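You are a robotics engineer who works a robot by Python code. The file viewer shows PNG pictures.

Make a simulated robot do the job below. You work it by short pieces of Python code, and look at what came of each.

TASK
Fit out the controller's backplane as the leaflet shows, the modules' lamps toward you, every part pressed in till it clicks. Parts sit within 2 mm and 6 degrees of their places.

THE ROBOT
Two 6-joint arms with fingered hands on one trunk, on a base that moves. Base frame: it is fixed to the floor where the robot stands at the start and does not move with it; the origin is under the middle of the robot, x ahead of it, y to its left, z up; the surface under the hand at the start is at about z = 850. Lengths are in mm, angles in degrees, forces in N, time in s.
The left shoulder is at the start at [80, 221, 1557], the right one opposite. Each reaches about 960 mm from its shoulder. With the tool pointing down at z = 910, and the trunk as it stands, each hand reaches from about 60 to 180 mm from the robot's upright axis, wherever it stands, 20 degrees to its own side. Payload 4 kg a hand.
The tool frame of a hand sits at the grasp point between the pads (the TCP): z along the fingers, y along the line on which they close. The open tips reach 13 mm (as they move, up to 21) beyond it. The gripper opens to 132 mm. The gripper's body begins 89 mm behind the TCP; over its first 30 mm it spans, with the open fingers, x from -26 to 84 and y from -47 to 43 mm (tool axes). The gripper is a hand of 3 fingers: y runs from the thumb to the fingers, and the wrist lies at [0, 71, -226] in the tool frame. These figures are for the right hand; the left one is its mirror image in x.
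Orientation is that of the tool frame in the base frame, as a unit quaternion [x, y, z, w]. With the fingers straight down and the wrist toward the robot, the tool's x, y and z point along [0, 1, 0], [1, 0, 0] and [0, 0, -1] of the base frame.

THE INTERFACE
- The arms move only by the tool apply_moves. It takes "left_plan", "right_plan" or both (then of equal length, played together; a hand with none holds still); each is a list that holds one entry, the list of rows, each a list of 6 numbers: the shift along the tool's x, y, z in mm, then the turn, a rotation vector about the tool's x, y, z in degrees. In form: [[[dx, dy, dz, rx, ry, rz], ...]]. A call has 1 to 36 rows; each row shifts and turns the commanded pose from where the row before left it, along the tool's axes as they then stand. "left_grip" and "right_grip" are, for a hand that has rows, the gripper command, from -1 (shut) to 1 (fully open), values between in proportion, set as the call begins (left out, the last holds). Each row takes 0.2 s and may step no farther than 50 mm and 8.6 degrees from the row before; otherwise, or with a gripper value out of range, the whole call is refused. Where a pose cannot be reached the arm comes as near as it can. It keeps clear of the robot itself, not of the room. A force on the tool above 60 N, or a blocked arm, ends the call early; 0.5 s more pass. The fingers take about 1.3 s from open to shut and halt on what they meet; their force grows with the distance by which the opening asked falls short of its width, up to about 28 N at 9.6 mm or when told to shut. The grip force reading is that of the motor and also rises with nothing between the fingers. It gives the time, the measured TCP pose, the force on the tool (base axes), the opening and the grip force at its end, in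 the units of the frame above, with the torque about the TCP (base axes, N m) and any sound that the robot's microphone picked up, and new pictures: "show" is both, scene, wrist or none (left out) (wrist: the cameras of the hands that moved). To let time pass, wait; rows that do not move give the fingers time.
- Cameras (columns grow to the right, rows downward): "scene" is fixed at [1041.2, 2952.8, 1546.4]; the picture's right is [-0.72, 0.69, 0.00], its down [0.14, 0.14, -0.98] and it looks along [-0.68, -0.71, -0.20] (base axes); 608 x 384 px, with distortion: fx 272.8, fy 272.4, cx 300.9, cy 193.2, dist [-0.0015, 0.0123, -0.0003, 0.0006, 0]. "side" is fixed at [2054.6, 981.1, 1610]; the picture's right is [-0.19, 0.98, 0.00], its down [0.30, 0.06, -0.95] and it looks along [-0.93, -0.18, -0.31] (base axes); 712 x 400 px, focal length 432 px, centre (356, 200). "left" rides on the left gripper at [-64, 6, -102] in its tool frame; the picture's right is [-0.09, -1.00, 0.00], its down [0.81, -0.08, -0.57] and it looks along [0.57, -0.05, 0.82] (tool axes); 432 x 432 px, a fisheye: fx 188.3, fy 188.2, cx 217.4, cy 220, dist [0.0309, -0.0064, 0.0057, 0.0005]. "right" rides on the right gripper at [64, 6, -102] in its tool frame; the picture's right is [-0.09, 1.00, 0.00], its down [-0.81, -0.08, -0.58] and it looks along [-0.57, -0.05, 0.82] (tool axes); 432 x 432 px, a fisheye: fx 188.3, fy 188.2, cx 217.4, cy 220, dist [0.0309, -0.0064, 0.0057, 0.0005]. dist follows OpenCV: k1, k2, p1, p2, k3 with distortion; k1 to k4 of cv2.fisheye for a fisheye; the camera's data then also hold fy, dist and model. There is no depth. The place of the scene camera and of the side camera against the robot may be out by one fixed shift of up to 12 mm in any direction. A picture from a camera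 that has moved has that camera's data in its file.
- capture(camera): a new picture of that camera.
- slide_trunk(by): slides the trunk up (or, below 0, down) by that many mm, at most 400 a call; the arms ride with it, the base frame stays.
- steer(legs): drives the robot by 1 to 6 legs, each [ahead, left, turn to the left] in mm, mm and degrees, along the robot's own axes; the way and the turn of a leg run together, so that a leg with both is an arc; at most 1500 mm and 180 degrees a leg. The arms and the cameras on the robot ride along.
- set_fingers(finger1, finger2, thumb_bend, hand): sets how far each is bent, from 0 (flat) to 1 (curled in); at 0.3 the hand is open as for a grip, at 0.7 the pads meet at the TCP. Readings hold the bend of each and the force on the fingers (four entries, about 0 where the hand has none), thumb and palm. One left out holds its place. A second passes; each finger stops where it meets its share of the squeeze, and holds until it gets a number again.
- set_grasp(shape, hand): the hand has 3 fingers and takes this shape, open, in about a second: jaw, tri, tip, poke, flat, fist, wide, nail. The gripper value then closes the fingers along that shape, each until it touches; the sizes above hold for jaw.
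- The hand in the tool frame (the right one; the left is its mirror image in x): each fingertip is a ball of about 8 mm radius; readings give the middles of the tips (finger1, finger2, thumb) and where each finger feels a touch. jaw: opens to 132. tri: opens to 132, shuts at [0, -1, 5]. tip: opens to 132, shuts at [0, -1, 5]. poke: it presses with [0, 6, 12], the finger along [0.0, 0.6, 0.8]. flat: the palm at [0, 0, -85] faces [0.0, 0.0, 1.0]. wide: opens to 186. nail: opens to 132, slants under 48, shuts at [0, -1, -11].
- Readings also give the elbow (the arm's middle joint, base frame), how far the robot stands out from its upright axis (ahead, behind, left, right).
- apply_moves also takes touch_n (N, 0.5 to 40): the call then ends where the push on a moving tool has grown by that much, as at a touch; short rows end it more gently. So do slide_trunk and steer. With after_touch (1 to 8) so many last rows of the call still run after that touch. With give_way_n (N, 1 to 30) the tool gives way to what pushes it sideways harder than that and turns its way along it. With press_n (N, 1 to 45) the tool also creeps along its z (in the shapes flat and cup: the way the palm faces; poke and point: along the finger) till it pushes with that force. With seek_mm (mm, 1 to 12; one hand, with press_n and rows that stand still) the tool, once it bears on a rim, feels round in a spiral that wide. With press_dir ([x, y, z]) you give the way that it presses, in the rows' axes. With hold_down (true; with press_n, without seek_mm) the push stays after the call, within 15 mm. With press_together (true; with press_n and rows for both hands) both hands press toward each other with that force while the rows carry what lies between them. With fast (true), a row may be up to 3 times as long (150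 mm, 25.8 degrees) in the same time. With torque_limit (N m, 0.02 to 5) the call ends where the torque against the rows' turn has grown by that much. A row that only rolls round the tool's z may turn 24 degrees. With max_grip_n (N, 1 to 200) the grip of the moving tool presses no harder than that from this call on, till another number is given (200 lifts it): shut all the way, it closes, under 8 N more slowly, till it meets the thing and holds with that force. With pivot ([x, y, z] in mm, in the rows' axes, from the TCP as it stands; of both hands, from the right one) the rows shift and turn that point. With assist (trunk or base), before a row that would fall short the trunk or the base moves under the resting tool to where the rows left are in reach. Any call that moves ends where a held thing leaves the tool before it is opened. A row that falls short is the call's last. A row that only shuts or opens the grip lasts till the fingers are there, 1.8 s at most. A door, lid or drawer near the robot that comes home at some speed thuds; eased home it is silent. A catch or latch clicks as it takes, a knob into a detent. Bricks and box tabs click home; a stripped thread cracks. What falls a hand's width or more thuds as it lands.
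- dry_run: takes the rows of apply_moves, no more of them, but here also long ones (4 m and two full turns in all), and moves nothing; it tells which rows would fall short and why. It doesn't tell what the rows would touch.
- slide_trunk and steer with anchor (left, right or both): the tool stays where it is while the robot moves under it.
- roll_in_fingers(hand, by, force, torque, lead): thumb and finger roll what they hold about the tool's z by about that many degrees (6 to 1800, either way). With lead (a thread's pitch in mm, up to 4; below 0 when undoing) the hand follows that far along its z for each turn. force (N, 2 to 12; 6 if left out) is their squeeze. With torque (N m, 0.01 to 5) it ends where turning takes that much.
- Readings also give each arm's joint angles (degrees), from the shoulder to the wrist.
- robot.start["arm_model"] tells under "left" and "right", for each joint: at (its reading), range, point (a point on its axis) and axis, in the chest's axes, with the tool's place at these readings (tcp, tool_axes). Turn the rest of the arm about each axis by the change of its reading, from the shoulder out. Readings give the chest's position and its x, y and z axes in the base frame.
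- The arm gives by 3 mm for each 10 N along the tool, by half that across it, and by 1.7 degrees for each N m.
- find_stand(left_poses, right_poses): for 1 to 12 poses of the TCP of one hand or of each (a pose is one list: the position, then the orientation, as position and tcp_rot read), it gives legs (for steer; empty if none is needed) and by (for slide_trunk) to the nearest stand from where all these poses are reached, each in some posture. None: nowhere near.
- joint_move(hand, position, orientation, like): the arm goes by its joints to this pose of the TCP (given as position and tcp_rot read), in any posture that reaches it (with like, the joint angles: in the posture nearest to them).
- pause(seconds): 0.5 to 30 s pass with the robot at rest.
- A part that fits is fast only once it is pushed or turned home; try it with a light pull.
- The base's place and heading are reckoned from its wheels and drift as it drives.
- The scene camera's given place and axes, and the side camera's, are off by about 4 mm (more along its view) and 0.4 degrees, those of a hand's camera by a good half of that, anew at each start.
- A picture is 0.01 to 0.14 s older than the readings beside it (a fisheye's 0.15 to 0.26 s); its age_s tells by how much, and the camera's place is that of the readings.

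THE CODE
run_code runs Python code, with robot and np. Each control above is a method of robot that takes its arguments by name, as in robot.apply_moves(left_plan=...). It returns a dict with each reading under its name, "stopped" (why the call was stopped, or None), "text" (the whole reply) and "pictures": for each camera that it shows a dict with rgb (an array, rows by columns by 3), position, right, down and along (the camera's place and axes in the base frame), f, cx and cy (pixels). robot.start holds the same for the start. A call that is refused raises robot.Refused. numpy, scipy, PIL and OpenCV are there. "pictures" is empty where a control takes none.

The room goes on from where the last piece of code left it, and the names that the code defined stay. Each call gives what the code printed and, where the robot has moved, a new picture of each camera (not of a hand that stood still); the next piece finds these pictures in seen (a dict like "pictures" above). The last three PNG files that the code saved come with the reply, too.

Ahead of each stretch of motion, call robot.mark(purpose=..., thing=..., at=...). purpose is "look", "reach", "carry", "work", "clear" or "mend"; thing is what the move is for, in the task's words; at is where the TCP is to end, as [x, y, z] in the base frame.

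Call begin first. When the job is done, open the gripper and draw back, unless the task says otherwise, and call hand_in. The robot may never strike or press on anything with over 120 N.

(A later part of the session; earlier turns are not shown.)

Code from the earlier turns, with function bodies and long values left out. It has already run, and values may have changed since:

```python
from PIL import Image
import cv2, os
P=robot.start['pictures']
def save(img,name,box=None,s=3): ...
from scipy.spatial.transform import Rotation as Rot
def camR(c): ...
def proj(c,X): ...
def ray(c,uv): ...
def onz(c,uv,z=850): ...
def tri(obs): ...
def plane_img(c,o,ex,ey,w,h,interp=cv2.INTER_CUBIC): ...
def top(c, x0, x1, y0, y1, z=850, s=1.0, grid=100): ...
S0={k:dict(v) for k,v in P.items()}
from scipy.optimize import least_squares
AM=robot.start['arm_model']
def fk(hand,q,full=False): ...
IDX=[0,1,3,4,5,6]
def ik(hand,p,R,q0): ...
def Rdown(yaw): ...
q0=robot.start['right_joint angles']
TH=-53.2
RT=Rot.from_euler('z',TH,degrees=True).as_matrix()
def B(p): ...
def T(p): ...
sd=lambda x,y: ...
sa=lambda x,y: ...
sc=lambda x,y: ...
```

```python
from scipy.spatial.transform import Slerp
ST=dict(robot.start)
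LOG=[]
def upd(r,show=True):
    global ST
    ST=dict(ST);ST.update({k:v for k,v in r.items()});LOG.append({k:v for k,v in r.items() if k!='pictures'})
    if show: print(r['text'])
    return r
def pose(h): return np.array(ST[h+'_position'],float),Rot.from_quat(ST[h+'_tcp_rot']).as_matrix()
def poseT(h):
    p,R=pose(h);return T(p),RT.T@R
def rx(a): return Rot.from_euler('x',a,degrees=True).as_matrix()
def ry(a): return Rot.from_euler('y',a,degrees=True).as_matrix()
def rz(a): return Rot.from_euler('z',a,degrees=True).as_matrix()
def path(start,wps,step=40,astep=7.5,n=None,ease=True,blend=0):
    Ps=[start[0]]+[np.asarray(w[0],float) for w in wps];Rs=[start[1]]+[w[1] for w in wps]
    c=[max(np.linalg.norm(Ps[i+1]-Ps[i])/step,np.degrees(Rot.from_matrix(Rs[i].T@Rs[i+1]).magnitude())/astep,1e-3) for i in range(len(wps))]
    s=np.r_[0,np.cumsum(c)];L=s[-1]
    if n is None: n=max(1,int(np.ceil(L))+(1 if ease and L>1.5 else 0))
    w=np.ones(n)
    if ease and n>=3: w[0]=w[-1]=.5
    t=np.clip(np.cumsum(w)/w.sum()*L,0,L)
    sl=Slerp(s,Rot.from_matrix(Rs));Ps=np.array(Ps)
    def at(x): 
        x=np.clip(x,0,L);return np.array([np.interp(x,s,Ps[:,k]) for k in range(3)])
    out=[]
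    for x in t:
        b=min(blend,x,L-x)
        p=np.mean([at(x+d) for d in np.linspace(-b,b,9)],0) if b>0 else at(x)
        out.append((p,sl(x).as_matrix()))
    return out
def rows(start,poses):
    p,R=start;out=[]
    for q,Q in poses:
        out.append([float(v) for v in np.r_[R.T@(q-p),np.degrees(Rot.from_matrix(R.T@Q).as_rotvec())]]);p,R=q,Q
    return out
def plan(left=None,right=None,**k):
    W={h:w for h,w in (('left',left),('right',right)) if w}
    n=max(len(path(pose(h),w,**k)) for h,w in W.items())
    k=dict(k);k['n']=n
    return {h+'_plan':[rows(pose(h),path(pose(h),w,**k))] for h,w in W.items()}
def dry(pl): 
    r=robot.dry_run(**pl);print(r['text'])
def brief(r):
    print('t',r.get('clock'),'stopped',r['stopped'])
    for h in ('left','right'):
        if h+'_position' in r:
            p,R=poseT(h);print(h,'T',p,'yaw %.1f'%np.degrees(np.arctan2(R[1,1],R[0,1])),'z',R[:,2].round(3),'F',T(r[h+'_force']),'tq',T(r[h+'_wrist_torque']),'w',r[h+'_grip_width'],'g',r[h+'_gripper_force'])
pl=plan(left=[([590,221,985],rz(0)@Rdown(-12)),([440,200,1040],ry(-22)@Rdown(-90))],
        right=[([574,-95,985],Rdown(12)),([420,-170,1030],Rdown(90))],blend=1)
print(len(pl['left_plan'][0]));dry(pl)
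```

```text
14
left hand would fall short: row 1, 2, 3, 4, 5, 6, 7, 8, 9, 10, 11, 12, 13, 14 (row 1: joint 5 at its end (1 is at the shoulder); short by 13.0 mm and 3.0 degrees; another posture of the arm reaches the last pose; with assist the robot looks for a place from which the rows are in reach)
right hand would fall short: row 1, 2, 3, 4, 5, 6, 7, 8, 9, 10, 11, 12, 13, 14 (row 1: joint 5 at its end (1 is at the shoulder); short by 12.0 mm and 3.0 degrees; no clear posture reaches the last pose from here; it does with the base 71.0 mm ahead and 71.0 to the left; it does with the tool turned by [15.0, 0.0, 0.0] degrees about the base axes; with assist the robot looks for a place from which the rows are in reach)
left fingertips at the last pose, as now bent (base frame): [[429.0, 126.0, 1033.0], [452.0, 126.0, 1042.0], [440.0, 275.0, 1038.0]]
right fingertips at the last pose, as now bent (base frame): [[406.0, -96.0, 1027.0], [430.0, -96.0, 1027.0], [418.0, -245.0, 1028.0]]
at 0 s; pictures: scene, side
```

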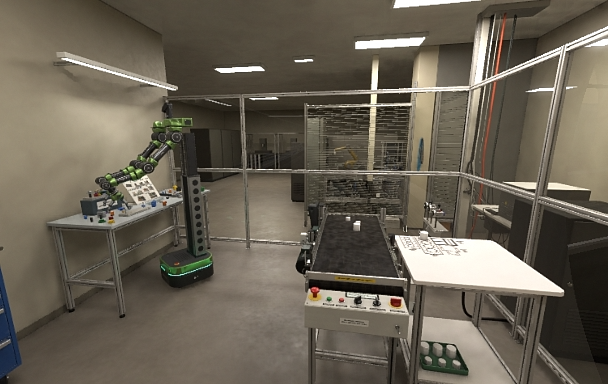

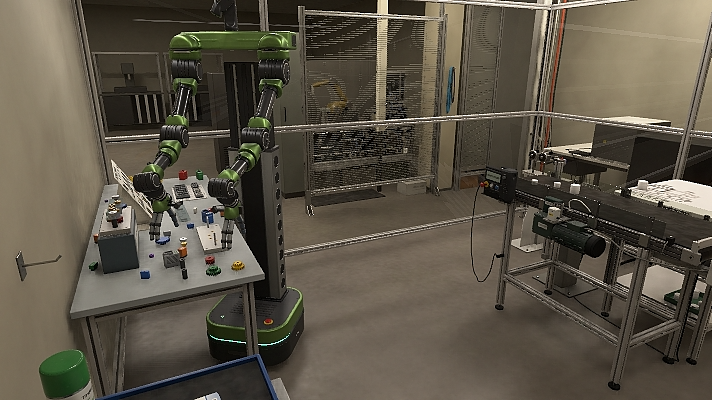

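```python
def chest():
    return np.array(ST['chest position']),Rot.from_matrix(np.array(ST['chest axes']).T).as_matrix()
def ikb(h,p,R,q0=None,ch=None):
    c,C=ch or chest()
    return ik(h,C.T@(np.asarray(p)-c),C.T@R,ST[h+'_joint angles'] if q0 is None else q0)
def fkb(h,q,ch=None):
    c,C=ch or chest();p,R=fk(h,q);return c+C@p,C@R
for z in (1000,1040):
 for x in (400,460,600):
  for pit in (0,10,20,30):
    o=[]
    for yaw in (90,110):
        q,e=ikb('right',[x,-200,z],ry(-pit)@Rdown(yaw),[0,20,0,60,-40,-95,-80]);o.append((yaw,int(e),q[IDX].round().astype(int).tolist()))
    print(z,x,pit,o)
print(np.array(robot.start['chest axes']), fkb('right',ST['right_joint angles']),pose('right'))
```

```text
1000 400 0 [(90, 0, [-16, -7, 111, -41, -111, -87]), (110, 0, [-16, -11, 115, -40, -98, -102])]
1000 400 10 [(90, 0, [-18, -13, 116, -42, -104, -79]), (110, 0, [-19, -17, 118, -43, -91, -93])]
1000 400 20 [(90, 0, [-21, -19, 119, -44, -96, -69]), (110, 0, [-22, -22, 120, -48, -83, -82])]
1000 400 30 [(90, 0, [-24, -24, 120, -48, -89, -57]), (110, 0, [-25, -27, 120, -54, -76, -68])]
1000 460 0 [(90, 0, [-14, 2, 102, -41, -109, -89]), (110, 0, [-14, -2, 106, -40, -97, -104])]
1000 460 10 [(90, 0, [-15, -4, 108, -42, -102, -81]), (110, 0, [-15, -8, 111, -42, -89, -96])]
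1000 460 20 [(90, 0, [-17, -10, 111, -44, -95, -72]), (110, 0, [-17, -13, 113, -46, -81, -86])]
1000 460 30 [(90, 0, [-19, -15, 113, -47, -87, -62]), (110, 0, [-20, -19, 114, -53, -73, -74])]
1000 600 0 [(90, 0, [-10, 23, 73, -40, -101, -86]), (110, 0, [-10, 19, 79, -39, -90, -103])]
1000 600 10 [(90, 0, [-11, 17, 82, -41, -96, -81]), (110, 0, [-11, 13, 86, -42, -84, -97])]
1000 600 20 [(90, 0, [-12, 11, 88, -43, -89, -74]), (110, 0, [-12, 7, 92, -45, -76, -89])]
1000 600 30 [(90, 0, [-13, 5, 92, -46, -82, -66]), (110, 0, [-13, 2, 94, -50, -69, -79])]
1040 400 0 [(90, 0, [-16, -6, 117, -43, -116, -92]), (110, 0, [-16, -10, 120, -41, -103, -106])]
1040 400 10 [(90, 0, [-18, -12, 122, -44, -109, -83]), (110, 0, [-19, -16, 124, -43, -96, -97])]
1040 400 20 [(90, 0, [-21, -18, 125, -45, -101, -74]), (110, 0, [-22, -22, 126, -47, -88, -87])]
1040 400 30 [(90, 0, [-24, -24, 126, -48, -93, -62]), (110, 0, [-25, -27, 127, -53, -80, -74])]
1040 460 0 [(90, 0, [-14, 3, 107, -43, -114, -93]), (110, 0, [-14, -1, 111, -41, -102, -108])]
1040 460 10 [(90, 0, [-15, -3, 113, -43, -107, -86]), (110, 0, [-15, -7, 116, -43, -94, -100])]
1040 460 20 [(90, 0, [-17, -9, 117, -44, -100, -77]), (110, 0, [-17, -13, 119, -46, -86, -91])]
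1040 460 30 [(90, 0, [-19, -15, 120, -47, -91, -67]), (110, 0, [-20, -18, 120, -51, -78, -80])]
1040 600 0 [(90, 0, [-10, 24, 79, -41, -106, -91]), (110, 0, [-10, 20, 85, -39, -95, -107])]
1040 600 10 [(90, 0, [-11, 18, 88, -42, -101, -85]), (110, 0, [-11, 14, 92, -41, -89, -101])]
1040 600 20 [(90, 0, [-12, 12, 94, -43, -94, -79]), (110, 0, [-12, 8, 97, -44, -81, -94])]
1040 600 30 [(90, 0, [-13, 6, 98, -45, -86, -71]), (110, 0, [-13, 2, 101, -48, -73, -85])]
[[ 1.  0. -0.]
 [ 0.  1. -0.]
 [ 0.  0.  1.]] (array([581.81, -91.83, 944.39]), array([[-0.,  1.,  0.],
       [ 1.,  0.,  0.],
       [ 0.,  0., -1.]])) (array([584. , -92.3, 942.1]), array([[ 0.,  1.,  0.],
       [ 1.,  0.,  0.],
       [ 0.,  0., -1.]]))
at 0 s; pictures: none, as the robot has not moved
```

```python
def jway(h,p,R,seed=None,lift=0,m=12):
    q0=np.array(ST[h+'_joint angles']);q1,e=ikb(h,p,R,seed if seed is not None else q0)
    assert e<1,e
    p0,R0=pose(h);f0=fkb(h,q0);out=[]
    for s in np.linspace(0,1,m+1)[1:]:
        a,A=fkb(h,q0+(q1-q0)*s)
        a=a+(p0-f0[0])*(1-s)+np.array([0,0,lift*np.sin(np.pi*s)])
        out.append((a,A))
    return out
wl=jway('left',[450,200,1030],ry(-22)@Rdown(-90),[17,-9,0,117,44,-100,77])
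wr=jway('right',[420,-170,1020],ry(-10)@Rdown(90),[-17,-9,0,117,-44,-100,-77])
for a,b in zip(wl,wr): print(a[0],b[0],T(b[0]),b[1][:,2])
pl=plan(left=wl,right=wr);print(len(pl['left_plan'][0]));dry(pl)
```

```text
[600.08 213.03 932.87] [583.1  -91.28 935.59] [422.38 412.23 935.59] [ 0.07  0.03 -1.  ]
[597.3  205.59 927.38] [579.43 -90.86 931.81] [419.85 409.54 931.81] [ 0.12  0.05 -0.99]
[591.88 198.66 924.94] [573.02 -91.32 930.58] [416.38 404.13 930.58] [ 0.16  0.08 -0.98]
[583.87 192.5  925.46] [563.95 -92.94 931.73] [412.24 395.9  931.73] [ 0.18  0.1  -0.98]
[573.41 187.41 928.87] [552.38 -95.98 935.13] [407.74 384.81 935.13] [ 0.2   0.12 -0.97]
[560.66 183.65 935.08] [ 538.5  -100.64  940.71] [403.16 370.91 940.71] [ 0.21  0.13 -0.97]
[545.84 181.46 944.06] [ 522.55 -107.13  948.42] [398.81 354.25 948.42] [ 0.21  0.13 -0.97]
[529.21 181.05 955.76] [ 504.78 -115.59  958.25] [394.93 334.95 958.25] [ 0.21  0.12 -0.97]
[511.04 182.59 970.19] [ 485.42 -126.09  970.25] [391.75 313.16 970.25] [ 0.2   0.11 -0.97]
[491.6  186.22 987.36] [ 464.71 -138.69  984.48] [389.43 289.03 984.48] [ 0.2   0.08 -0.98]
[ 471.17  192.01 1007.28] [ 442.85 -153.35 1001.03] [ 388.07  262.75 1001.03] [ 0.18  0.05 -0.98]
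[ 450.  200. 1030.] [ 420. -170. 1020.] [ 387.71  234.47 1020.  ] [ 0.17  0.   -0.98]
14
every row is in reach
left fingertips at the last pose, as now bent (base frame): [[439.0, 126.0, 1022.0], [461.0, 126.0, 1031.0], [450.0, 275.0, 1028.0]]
right fingertips at the last pose, as now bent (base frame): [[407.0, -96.0, 1015.0], [431.0, -96.0, 1019.0], [419.0, -245.0, 1018.0]]
at 0 s; pictures: scene, side
```

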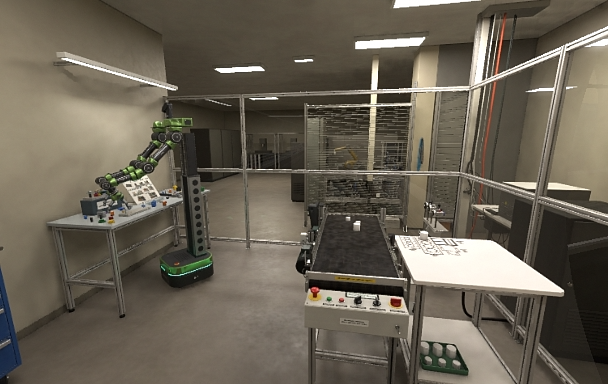

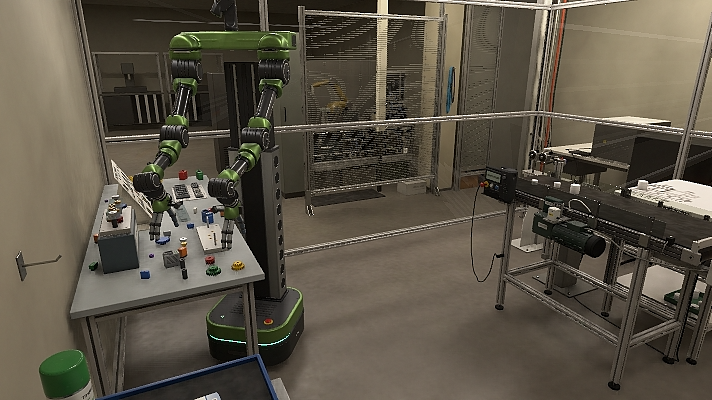

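```python
def jway(h,p,R,seed=None,lift=0,m=12,pw=1.):
    q0=np.array(ST[h+'_joint angles']);q1,e=ikb(h,p,R,seed if seed is not None else q0)
    assert e<1,e
    p0,R0=pose(h);f0=fkb(h,q0);out=[]
    for s in np.linspace(0,1,m+1)[1:]:
        a,A=fkb(h,q0+(q1-q0)*s)
        a=a+(p0-f0[0])*(1-s)+np.array([0,0,lift*np.sin(np.pi*s**pw)])
        out.append((a,A))
    return out
wl=jway('left',[450,200,1030],ry(-22)@Rdown(-90),[17,-9,0,117,44,-100,77],lift=30)
wr=jway('right',[420,-170,1020],ry(-10)@Rdown(90),[-17,-9,0,117,-44,-100,-77],lift=28)
pl=plan(left=wl,right=wr)
r=robot.dry_run(**pl);print(r['text']);print([round(w[0][2]) for w in wr],[round(w[0][2]) for w in wl])
if r['text'].startswith('every row'):
    robot.mark(purpose='look',thing='the leaflet',at=[450,200,1030])
    r=upd(robot.apply_moves(**pl,show='both'));S1=r['pictures']
```

```text
left hand would fall short: row 2, 3, 4, 5, 6, 7, 8, 9, 10, 11, 12, 13, 14 (row 2: joint 5 at its end (1 is at the shoulder); short by 7.0 mm and 7.0 degrees; another posture of the arm reaches the last pose; with assist the robot looks for a place from which the rows are in reach)
right hand would fall short: row 2, 3, 4, 5, 6, 7, 8, 9, 10, 11, 12, 13, 14 (row 2: joint 5 at its end (1 is at the shoulder); short by 4.0 mm and 7.0 degrees; another posture of the arm reaches the last pose; with assist the robot looks for a place from which the rows are in reach)
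left fingertips at the last pose, as now bent (base frame): [[439.0, 126.0, 1023.0], [462.0, 126.0, 1032.0], [450.0, 275.0, 1028.0]]
right fingertips at the last pose, as now bent (base frame): [[407.0, -96.0, 1015.0], [431.0, -96.0, 1019.0], [419.0, -245.0, 1018.0]]
[943, 946, 950, 956, 962, 969, 975, 982, 990, 998, 1008, 1020] [941, 942, 946, 951, 958, 965, 973, 982, 991, 1002, 1015, 1030]
at 0 s; pictures: scene, side
```

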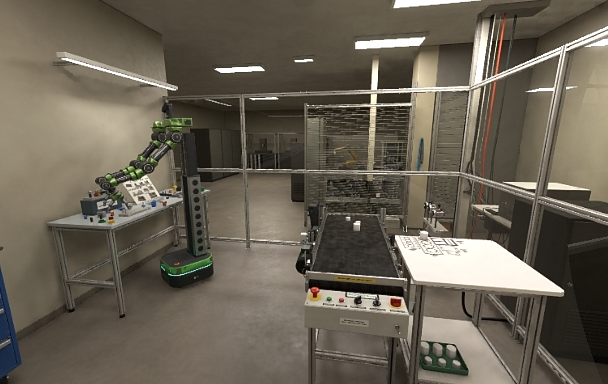

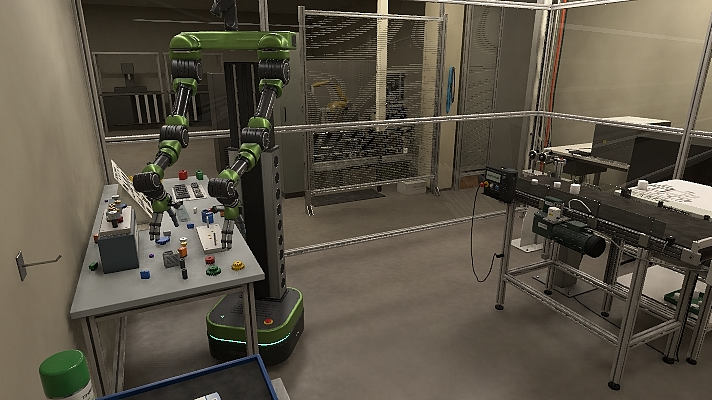

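```python
def tilt(w,a):
    m=len(w);return [(p,ry(-a*np.sin(np.pi*((i+1)/m)**.7))@R) for i,(p,R) in enumerate(w)]
pl=plan(left=tilt(wl,9),right=tilt(wr,9))
r=robot.dry_run(**pl);print(r['text'])
if r['text'].startswith('every row'):
    robot.mark(purpose='look',thing='the leaflet',at=[450,200,1030])
    r=upd(robot.apply_moves(**pl,show='both'));S1=r['pictures']
```

```text
right hand would fall short: row 2, 3, 4, 5, 6, 7, 8, 9, 10, 11, 12, 13, 14, 15 (row 2: joint 5 at its end (1 is at the shoulder); short by 3.0 mm and 7.0 degrees; another posture of the arm reaches the last pose; with assist the robot looks for a place from which the rows are in reach)
left fingertips at the last pose, as now bent (base frame): [[439.0, 126.0, 1022.0], [461.0, 127.0, 1031.0], [450.0, 276.0, 1028.0]]
right fingertips at the last pose, as now bent (base frame): [[407.0, -96.0, 1015.0], [431.0, -96.0, 1019.0], [419.0, -245.0, 1018.0]]
at 0 s; pictures: scene, side
```

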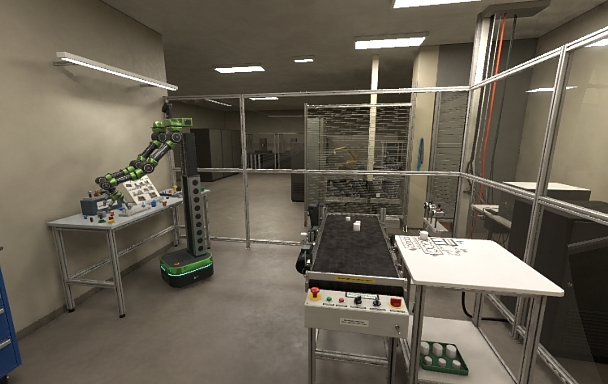

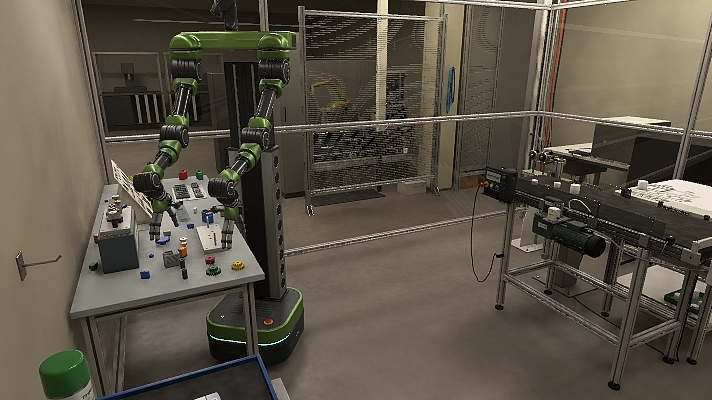

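```python
def tilt(w,a,pw=.7):
    m=len(w);return [(p,ry(-a*np.sin(np.pi*((i+1)/m)**pw))@R) for i,(p,R) in enumerate(w)]
for a,pw in ((11,.6),(13,.55),(15,.5)):
    pl=plan(left=tilt(wl,9),right=tilt(wr,a,pw))
    r=robot.dry_run(**pl);print(a,r['text'])
    if r['text'].startswith('every row'):
        robot.mark(purpose='look',thing='the leaflet',at=[450,200,1030])
        r=upd(robot.apply_moves(**pl,show='both'));S1=r['pictures'];break
```

```text
11 right hand would fall short: row 2, 9, 10, 11, 12, 13, 14, 15 (row 2: joint 5 at its end (1 is at the shoulder); short by 3.0 mm and 7.0 degrees; another posture of the arm reaches the last pose; with assist the robot looks for a place from which the rows are in reach)
left fingertips at the last pose, as now bent (base frame): [[439.0, 126.0, 1022.0], [461.0, 127.0, 1031.0], [450.0, 276.0, 1028.0]]
right fingertips at the last pose, as now bent (base frame): [[407.0, -96.0, 1015.0], [431.0, -96.0, 1019.0], [419.0, -245.0, 1018.0]]
13 every row is in reach
left fingertips at the last pose, as now bent (base frame): [[439.0, 126.0, 1022.0], [461.0, 127.0, 1031.0], [450.0, 276.0, 1028.0]]
right fingertips at the last pose, as now bent (base frame): [[407.0, -96.0, 1015.0], [431.0, -96.0, 1019.0], [419.0, -245.0, 1018.0]]
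clock: 4.5
left_position: [448.7, 200.7, 1032.4]
left_tcp_rot: [0.982, 0.0, 0.19, 0.003]
left_force: [0.4, 0.8, 0.6]
left_wrist_torque: [0.01, 0.02, 0.02]
left_grip_width: 132.1
left_gripper_force: 0.1
left_shape: jaw
left_bend: [0.3, 0.3, 0.3]
left_finger forces: [0.1, 0.0, 0.0, 0.0, 0.1, 0.1]
left_fingertips: [[-11.9, 73.8, 5.3], [11.8, 74.3, 6.2], [-0.5, -75.5, 3.6]]
left_joint angles: [-17.7, -12.2, 0.0, 118.4, -44.6, -96.9, -73.7]
left_elbow: [40.2, 233.0, 1184.2]
right_position: [417.4, -169.5, 1024.2]
right_tcp_rot: [-0.001, 0.996, 0.0, 0.086]
right_force: [-1.1, 0.7, 0.8]
right_wrist_torque: [-0.04, -0.01, -0.01]
right_grip_width: 132.0
right_gripper_force: 0.1
right_shape: jaw
right_bend: [0.3, 0.3, 0.3]
right_finger forces: [0.1, 0.1, 0.0, 0.0, 0.0, 0.1]
right_fingertips: [[12.6, 74.9, 5.4], [-12.0, 74.6, 4.5], [-0.2, -75.1, 4.2]]
right_joint angles: [-22.3, -8.2, 0.0, 115.5, -43.4, -109.9, -78.6]
right_elbow: [68.4, -227.8, 1180.7]
left joints allow a turn about the tool's z of: [90.0, -30.0]
right joints allow a turn about the tool's z of: [0.0, -90.0]
trunk travel left (down, up): [-810.0, 30.0]
robot x, y, heading: [0.8, 1.0, -0.1]
stands out: [473.0, 290.0, 311.0, 314.0]
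chest position: [2.2, -0.5, 1557.3]
chest axes: [[1.0, 0.0, -0.0014], [0.0, 1.0, 0.0], [0.0014, 0.0, 1.0]]
at 4 s; pictures: scene, right, left, side
```

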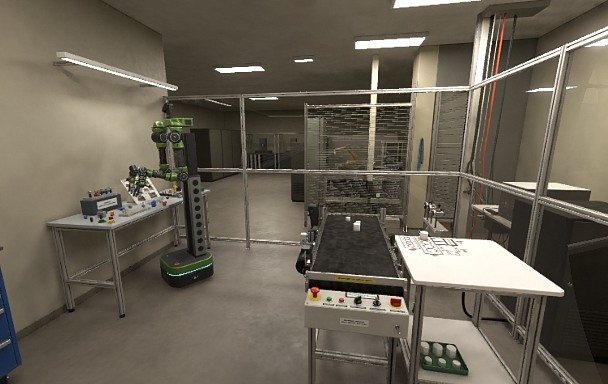

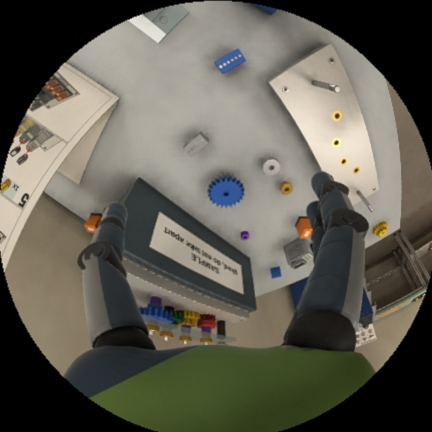

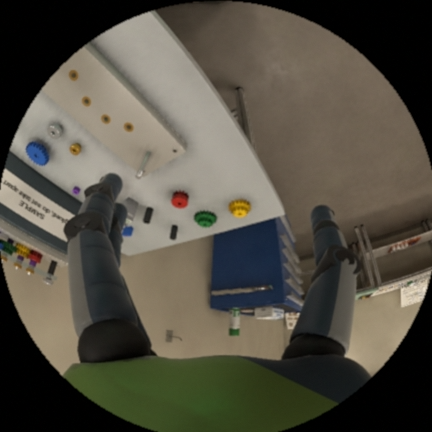

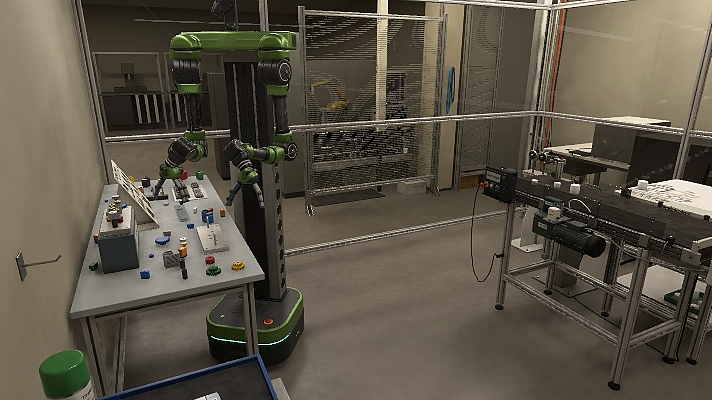

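```python
S1=dict(seen)
print(T(onz(S1['scene'],(248,248),0)),T(onz(S1['scene'],(210,248),0)),T(onz(S1['scene'],(176,246),0)),T(onz(S1['side'],(311,215),0)),T(onz(S1['scene'],(122,316),0)))
save(S1['side']['rgb'],'a.png',(100,150,250,250),8)
save(S1['scene']['rgb'],'b.png',(70,160,220,230),8)
save(S1['right']['rgb'][::-1,::-1],'c.png',None,2.5)
```

```text
[-397.11 -892.75    0.  ] [ 139.45 -803.93    0.  ] [ 663.98 -792.16    0.  ] [-1020.28 -1961.51     0.  ] [169.81 736.17   0.  ]
at 4 s; pictures: a.png, b.png, c.png
```

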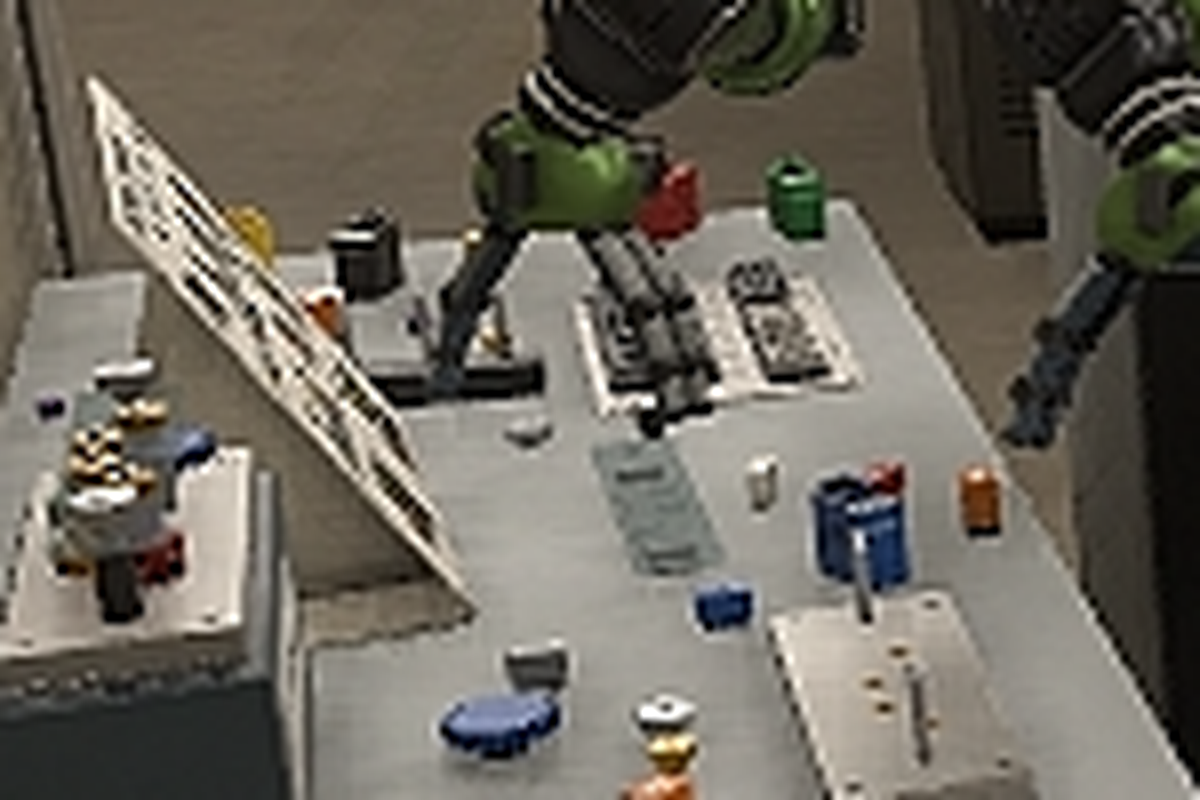

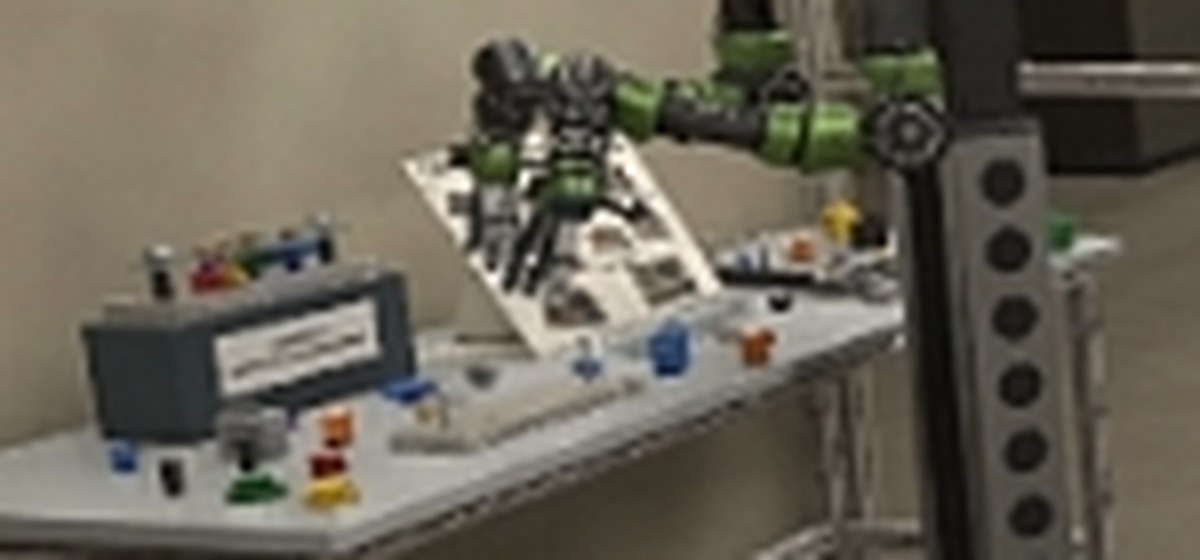

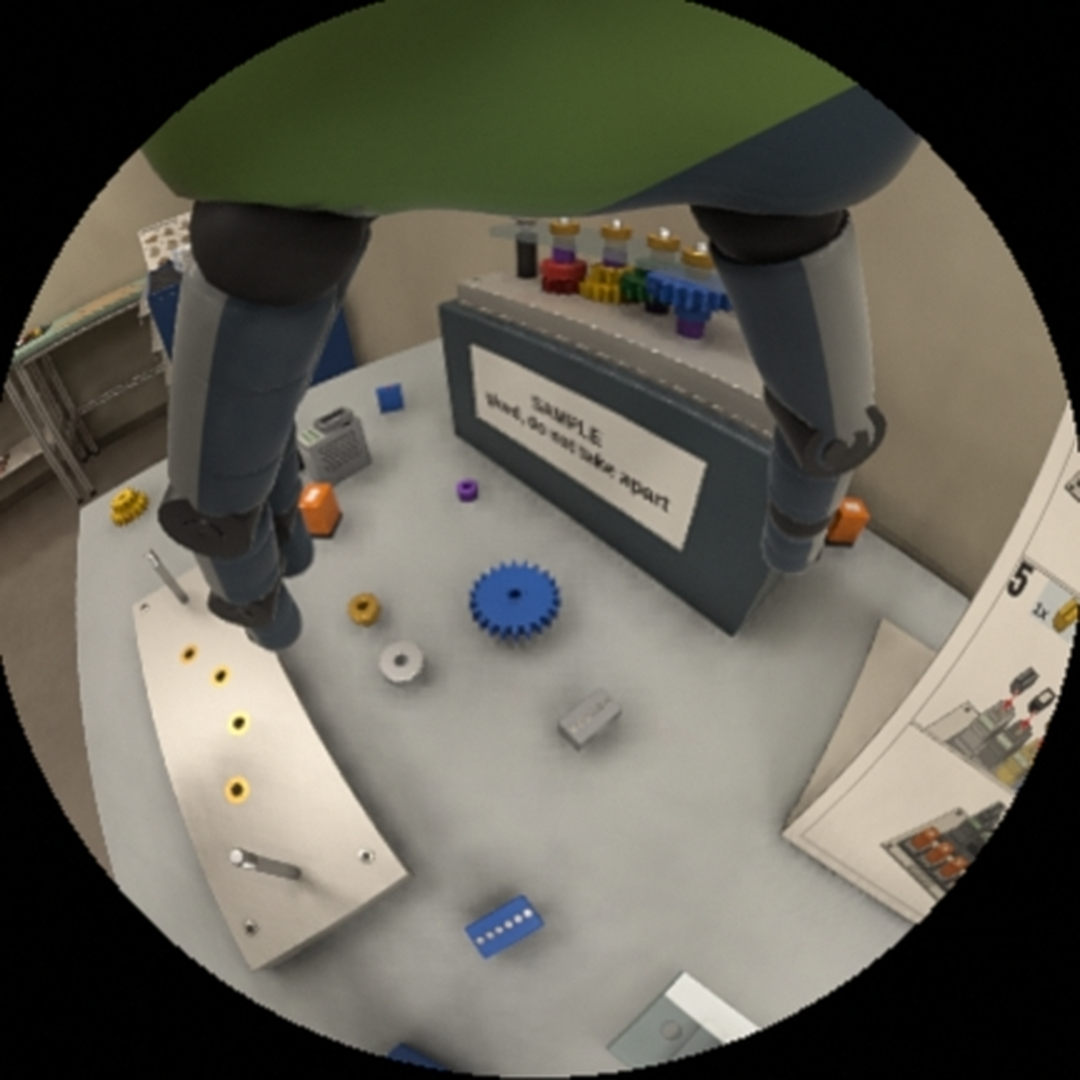

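```python
def leg_to(XT,YT,hT=0):
    x,y,hd=ST['robot x, y, heading'];tg=B([XT,YT,0]);th=TH+hT-hd
    d=rz(-hd)@(tg-np.array([x,y,0]))
    a=np.radians(th)/2;k=a/np.sin(a) if abs(a)>1e-6 else 1
    v=rz(-th/2)@d*k
    return [float(v[0]),float(v[1]),float(th)]
lg=leg_to(-130,-330);print(lg)
robot.mark(purpose='look',thing='the leaflet',at=B([320,-130,1032]).tolist())
r=upd(robot.steer(legs=[lg]));brief(r);print(T(np.r_[r['robot x, y, heading'][:2],0]))
```

```text
[-273.7525174389805, -247.0935329800184, -53.1]
clock: 7.8
left_position: [72.0, -334.2, 1032.3]
left_tcp_rot: [0.875, -0.444, 0.169, 0.088]
left_force: [0.2, -0.2, 1.0]
left_wrist_torque: [-0.01, 0.03, 0.02]
left_grip_width: 132.1
left_gripper_force: 0.1
left_shape: jaw
left_bend: [0.3, 0.3, 0.3]
left_finger forces: [0.1, 0.1, 0.0, 0.1, 0.0, 0.0]
left_fingertips: [[-11.9, 73.8, 5.3], [11.8, 74.3, 6.2], [-0.5, -75.5, 3.6]]
left_joint angles: [-17.6, -12.3, 0.0, 118.4, -44.6, -96.8, -73.7]
left_elbow: [-144.7, 17.0, 1182.7]
right_position: [-244.0, -529.1, 1024.8]
right_tcp_rot: [0.451, 0.889, -0.039, 0.077]
right_force: [-0.5, -0.3, -0.3]
right_wrist_torque: [0.03, -0.02, 0.01]
right_grip_width: 132.0
right_gripper_force: 0.1
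right_shape: jaw
right_bend: [0.3, 0.3, 0.3]
right_finger forces: [0.1, 0.1, 0.0, 0.0, 0.0, 0.1]
right_fingertips: [[12.6, 74.9, 5.4], [-12.0, 74.6, 4.5], [-0.2, -75.1, 4.2]]
right_joint angles: [-22.3, -8.2, 0.0, 115.5, -43.4, -109.9, -78.6]
right_elbow: [-496.2, -277.4, 1177.5]
trunk travel left (down, up): [-810.0, 30.0]
robot x, y, heading: [-352.5, -93.1, -54.0]
stands out: [471.0, 290.0, 310.0, 315.0]
chest position: [-354.8, -91.9, 1557.6]
chest axes: [[0.5912, -0.8066, -0.0005], [0.8066, 0.5912, 0.0006], [-0.0002, -0.0008, 1.0]]
t 7.8 stopped None
left T [ 310.73 -142.54 1032.3 ] yaw -90.7 z [ 0.37 -0.01 -0.93] F [0.28 0.04 1.  ] tq [-0.03  0.01  0.02] w 132.1 g 0.1
right T [ 277.51 -512.32 1024.8 ] yaw 89.4 z [ 0.17 -0.   -0.98] F [-0.06 -0.58 -0.3 ] tq [0.03 0.01 0.01] w 132.0 g 0.1
[-136.61 -338.03    0.  ]
at 8 s; pictures: scene, right, left, side
```

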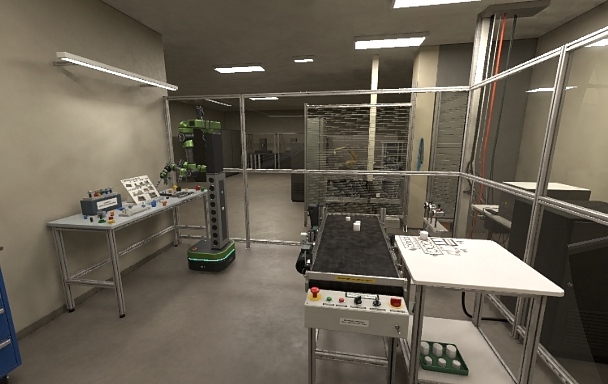

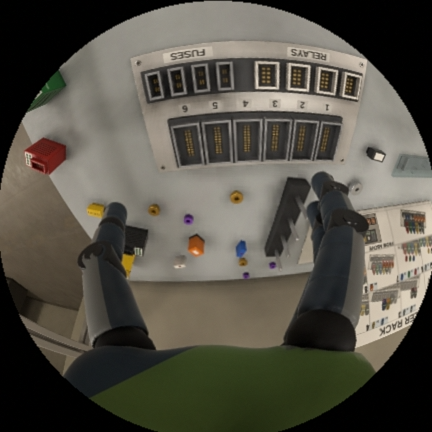

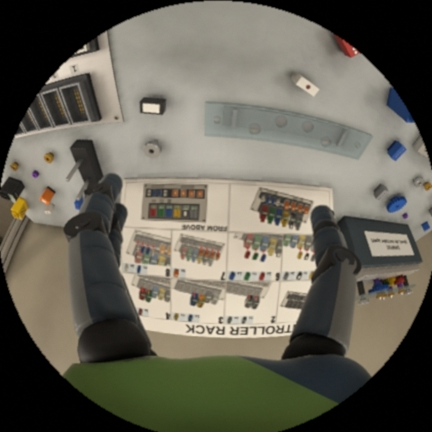

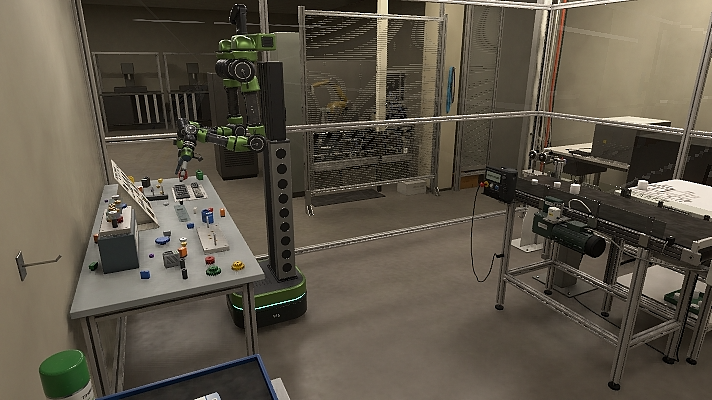

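```python
S2=dict(seen)
def topT(c,x0,x1,y0,y1,z=850,s=2.,grid=50):
    im=plane_img(c,B([x1,y1,z]),B([0,-1/s,0]),B([-1/s,0,0]),int((y1-y0)*s),int((x1-x0)*s)).copy()
    if grid:
        for x in np.arange(np.ceil(x0/grid)*grid,x1,grid):
            r=int(round((x1-x)*s));cv2.putText(im,str(int(x)),(2,r+4),0,.4,(255,255,0),1)
            for y in np.arange(np.ceil(y0/grid)*grid,y1,grid):
                cv2.drawMarker(im,(int(round((y1-y)*s)),r),(255,255,0),cv2.MARKER_CROSS,5,1)
        for y in np.arange(np.ceil(y0/grid)*grid,y1,grid):
            q=int((y1-y)*s);cv2.putText(im,str(int(y)),(q-14,12),0,.4,(255,255,0),1)
    return im
def put(im,n): Image.fromarray(im).save(n)
cl=S2['left']
for uv in ((127,179),(333,187)): print(T(onz(cl,uv,852)))
def leaf(c,s=3,x0=485,z0=852,ang=57,y1=70,w=440,h=320):
    up=np.array([np.cos(np.radians(ang)),0,np.sin(np.radians(ang))])
    return plane_img(c,B(np.array([x0,y1,z0])+up*(h-10)),B([0,-1/s,0]),B(-up/s),int(w*s),int(h*s))
put(leaf(cl),'a.png')
put(topT(S2['right'],130,760,-850,-220,s=2),'b.png')
put(topT(cl,130,760,-450,300,s=1.8),'c.png')
```

```text
[ 472.91 -318.54  852.  ]
[443.72 100.15 852.  ]
at 8 s; pictures: a.png, b.png, c.png
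```

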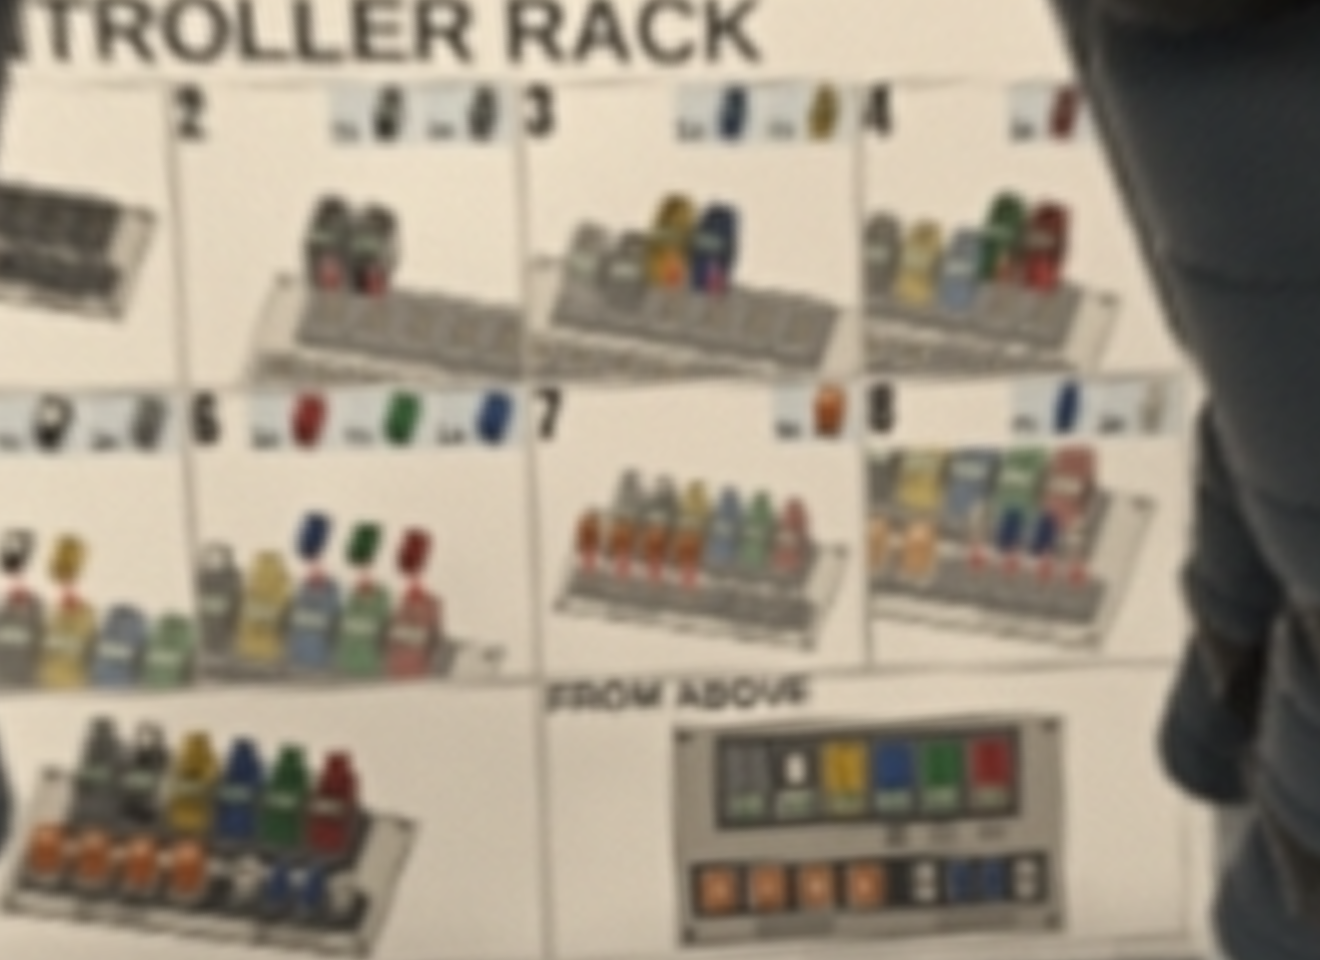

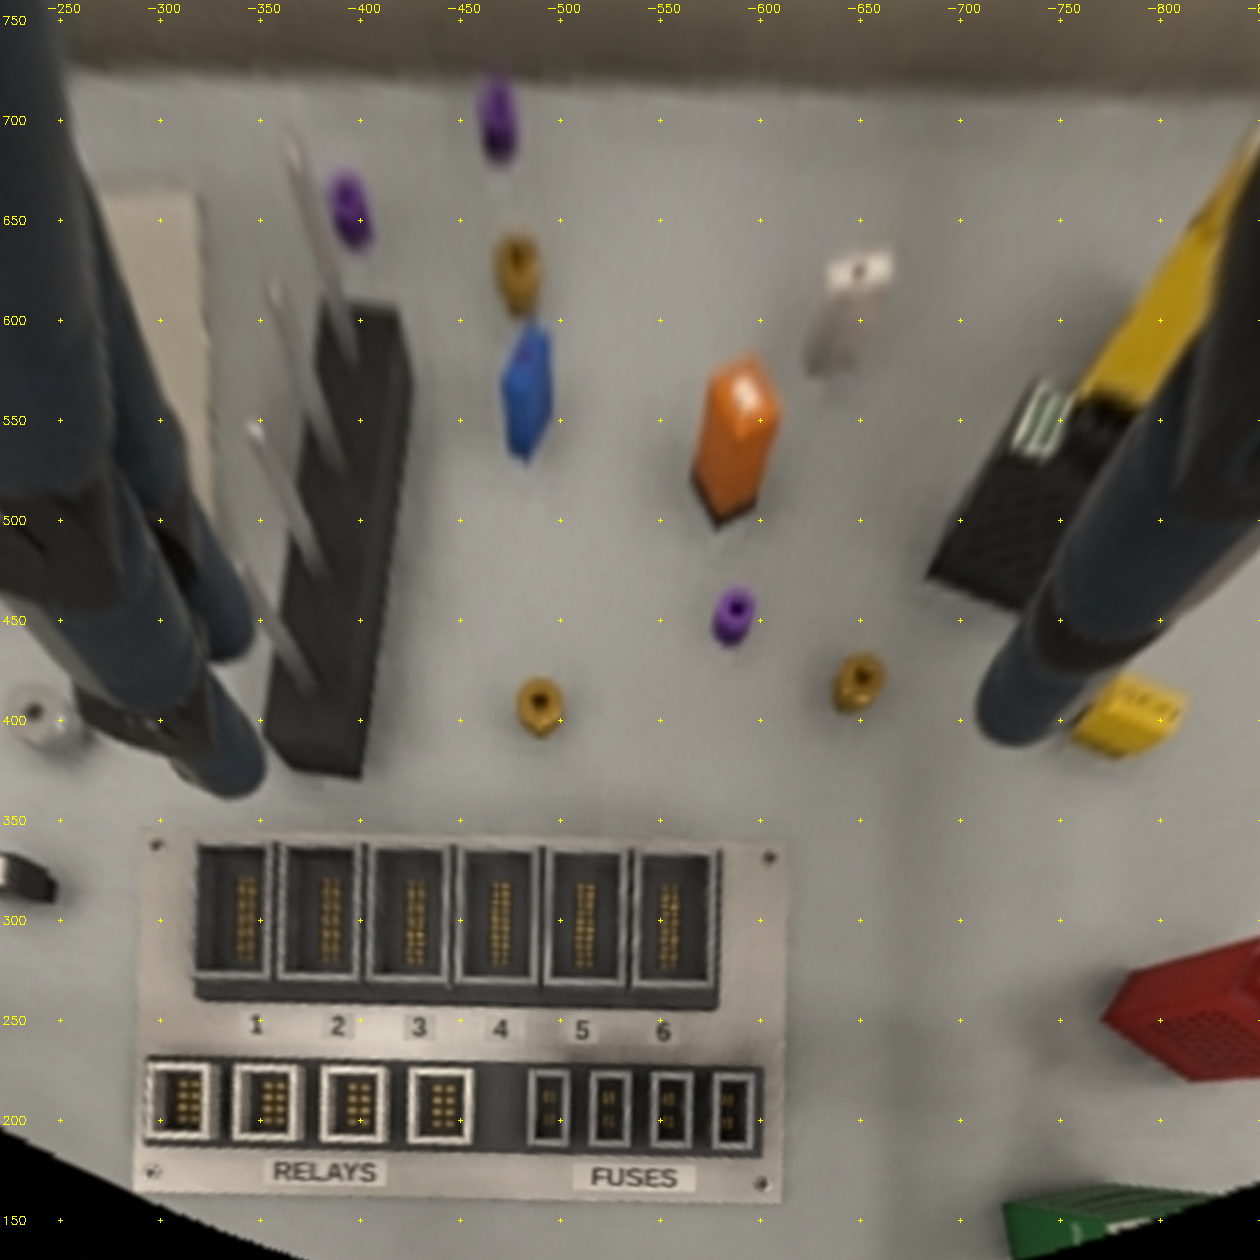

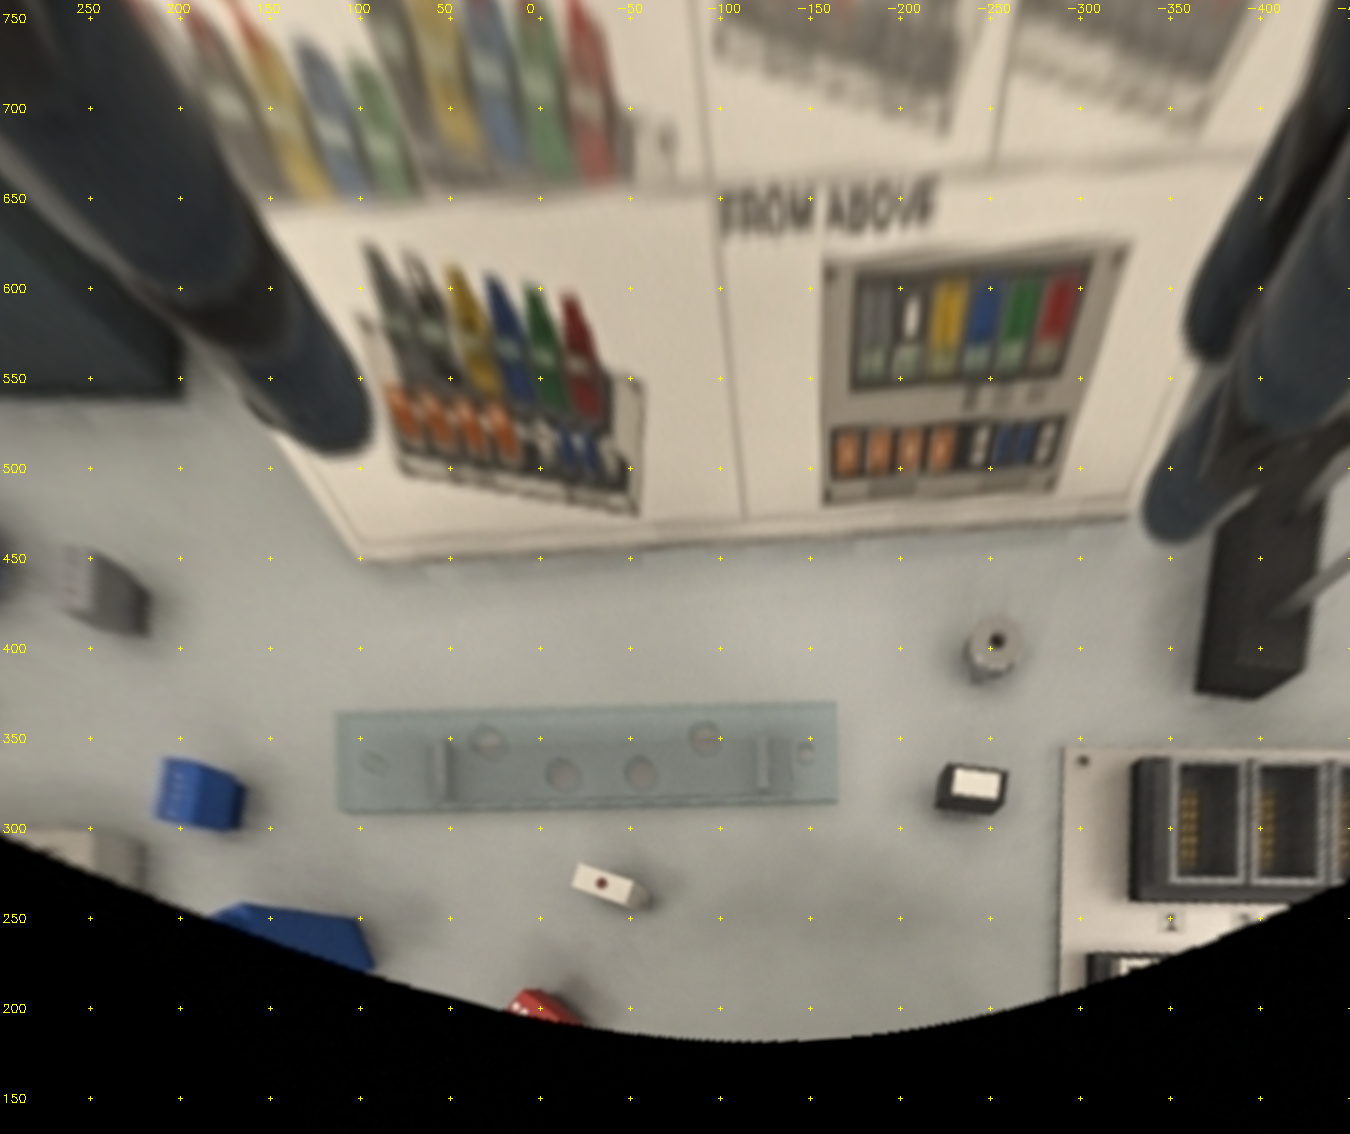

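```python
def view(c,target,fov_mm=120,px=800,upv=(0,0,1),isT=True):
    # virtual pinhole picture toward a point; returns image and camera dict
    X=B(target) if isT else np.asarray(target,float)
    a=X-c['position'];d=np.linalg.norm(a);a=a/d
    u=B(upv) if isT else np.array(upv,float)
    r=np.cross(a,u);r/=np.linalg.norm(r);dn=np.cross(a,r)
    s=fov_mm/px
    im=plane_img(c,X-r*s*px/2-dn*s*px/2,r*s,dn*s,px,px)
    return dict(position=c['position'],right=r,down=dn,along=a,f=d/s,cx=px/2,cy=px/2,rgb=im)
def gam(im,g=.6): return (255*(im/255.)**g).astype(np.uint8)
def ticks(im,step=100):
    im=im.copy()
    for i in range(0,im.shape[1],step):
        cv2.line(im,(i,0),(i,8),(255,255,0),1);cv2.putText(im,str(i),(i+2,20),0,.4,(255,255,0),1)
    for i in range(step,im.shape[0],step):
        cv2.line(im,(0,i),(8,i),(255,255,0),1);cv2.putText(im,str(i),(10,i+4),0,.4,(255,255,0),1)
    return im
v1=view(S0['right'],[430,555,880],130,700);v2=view(S1['right'],[430,555,880],130,700)
put(np.hstack([ticks(v1['rgb']),ticks(v2['rgb'])]),'a.png')
v3=view(S2['right'],[480,-730,880],220,700);v4=view(S2['right'],[230,-780,880],220,700)
put(np.hstack([gam(v3['rgb']),gam(v4['rgb'])]),'b.png')
v5=view(S2['right'],[260,-450,865],340,1100,upv=(1,0,0))
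put(ticks(gam(v5['rgb'],.8)),'c.png')
```

```text
at 8 s; pictures: a.png, b.png, c.png
```

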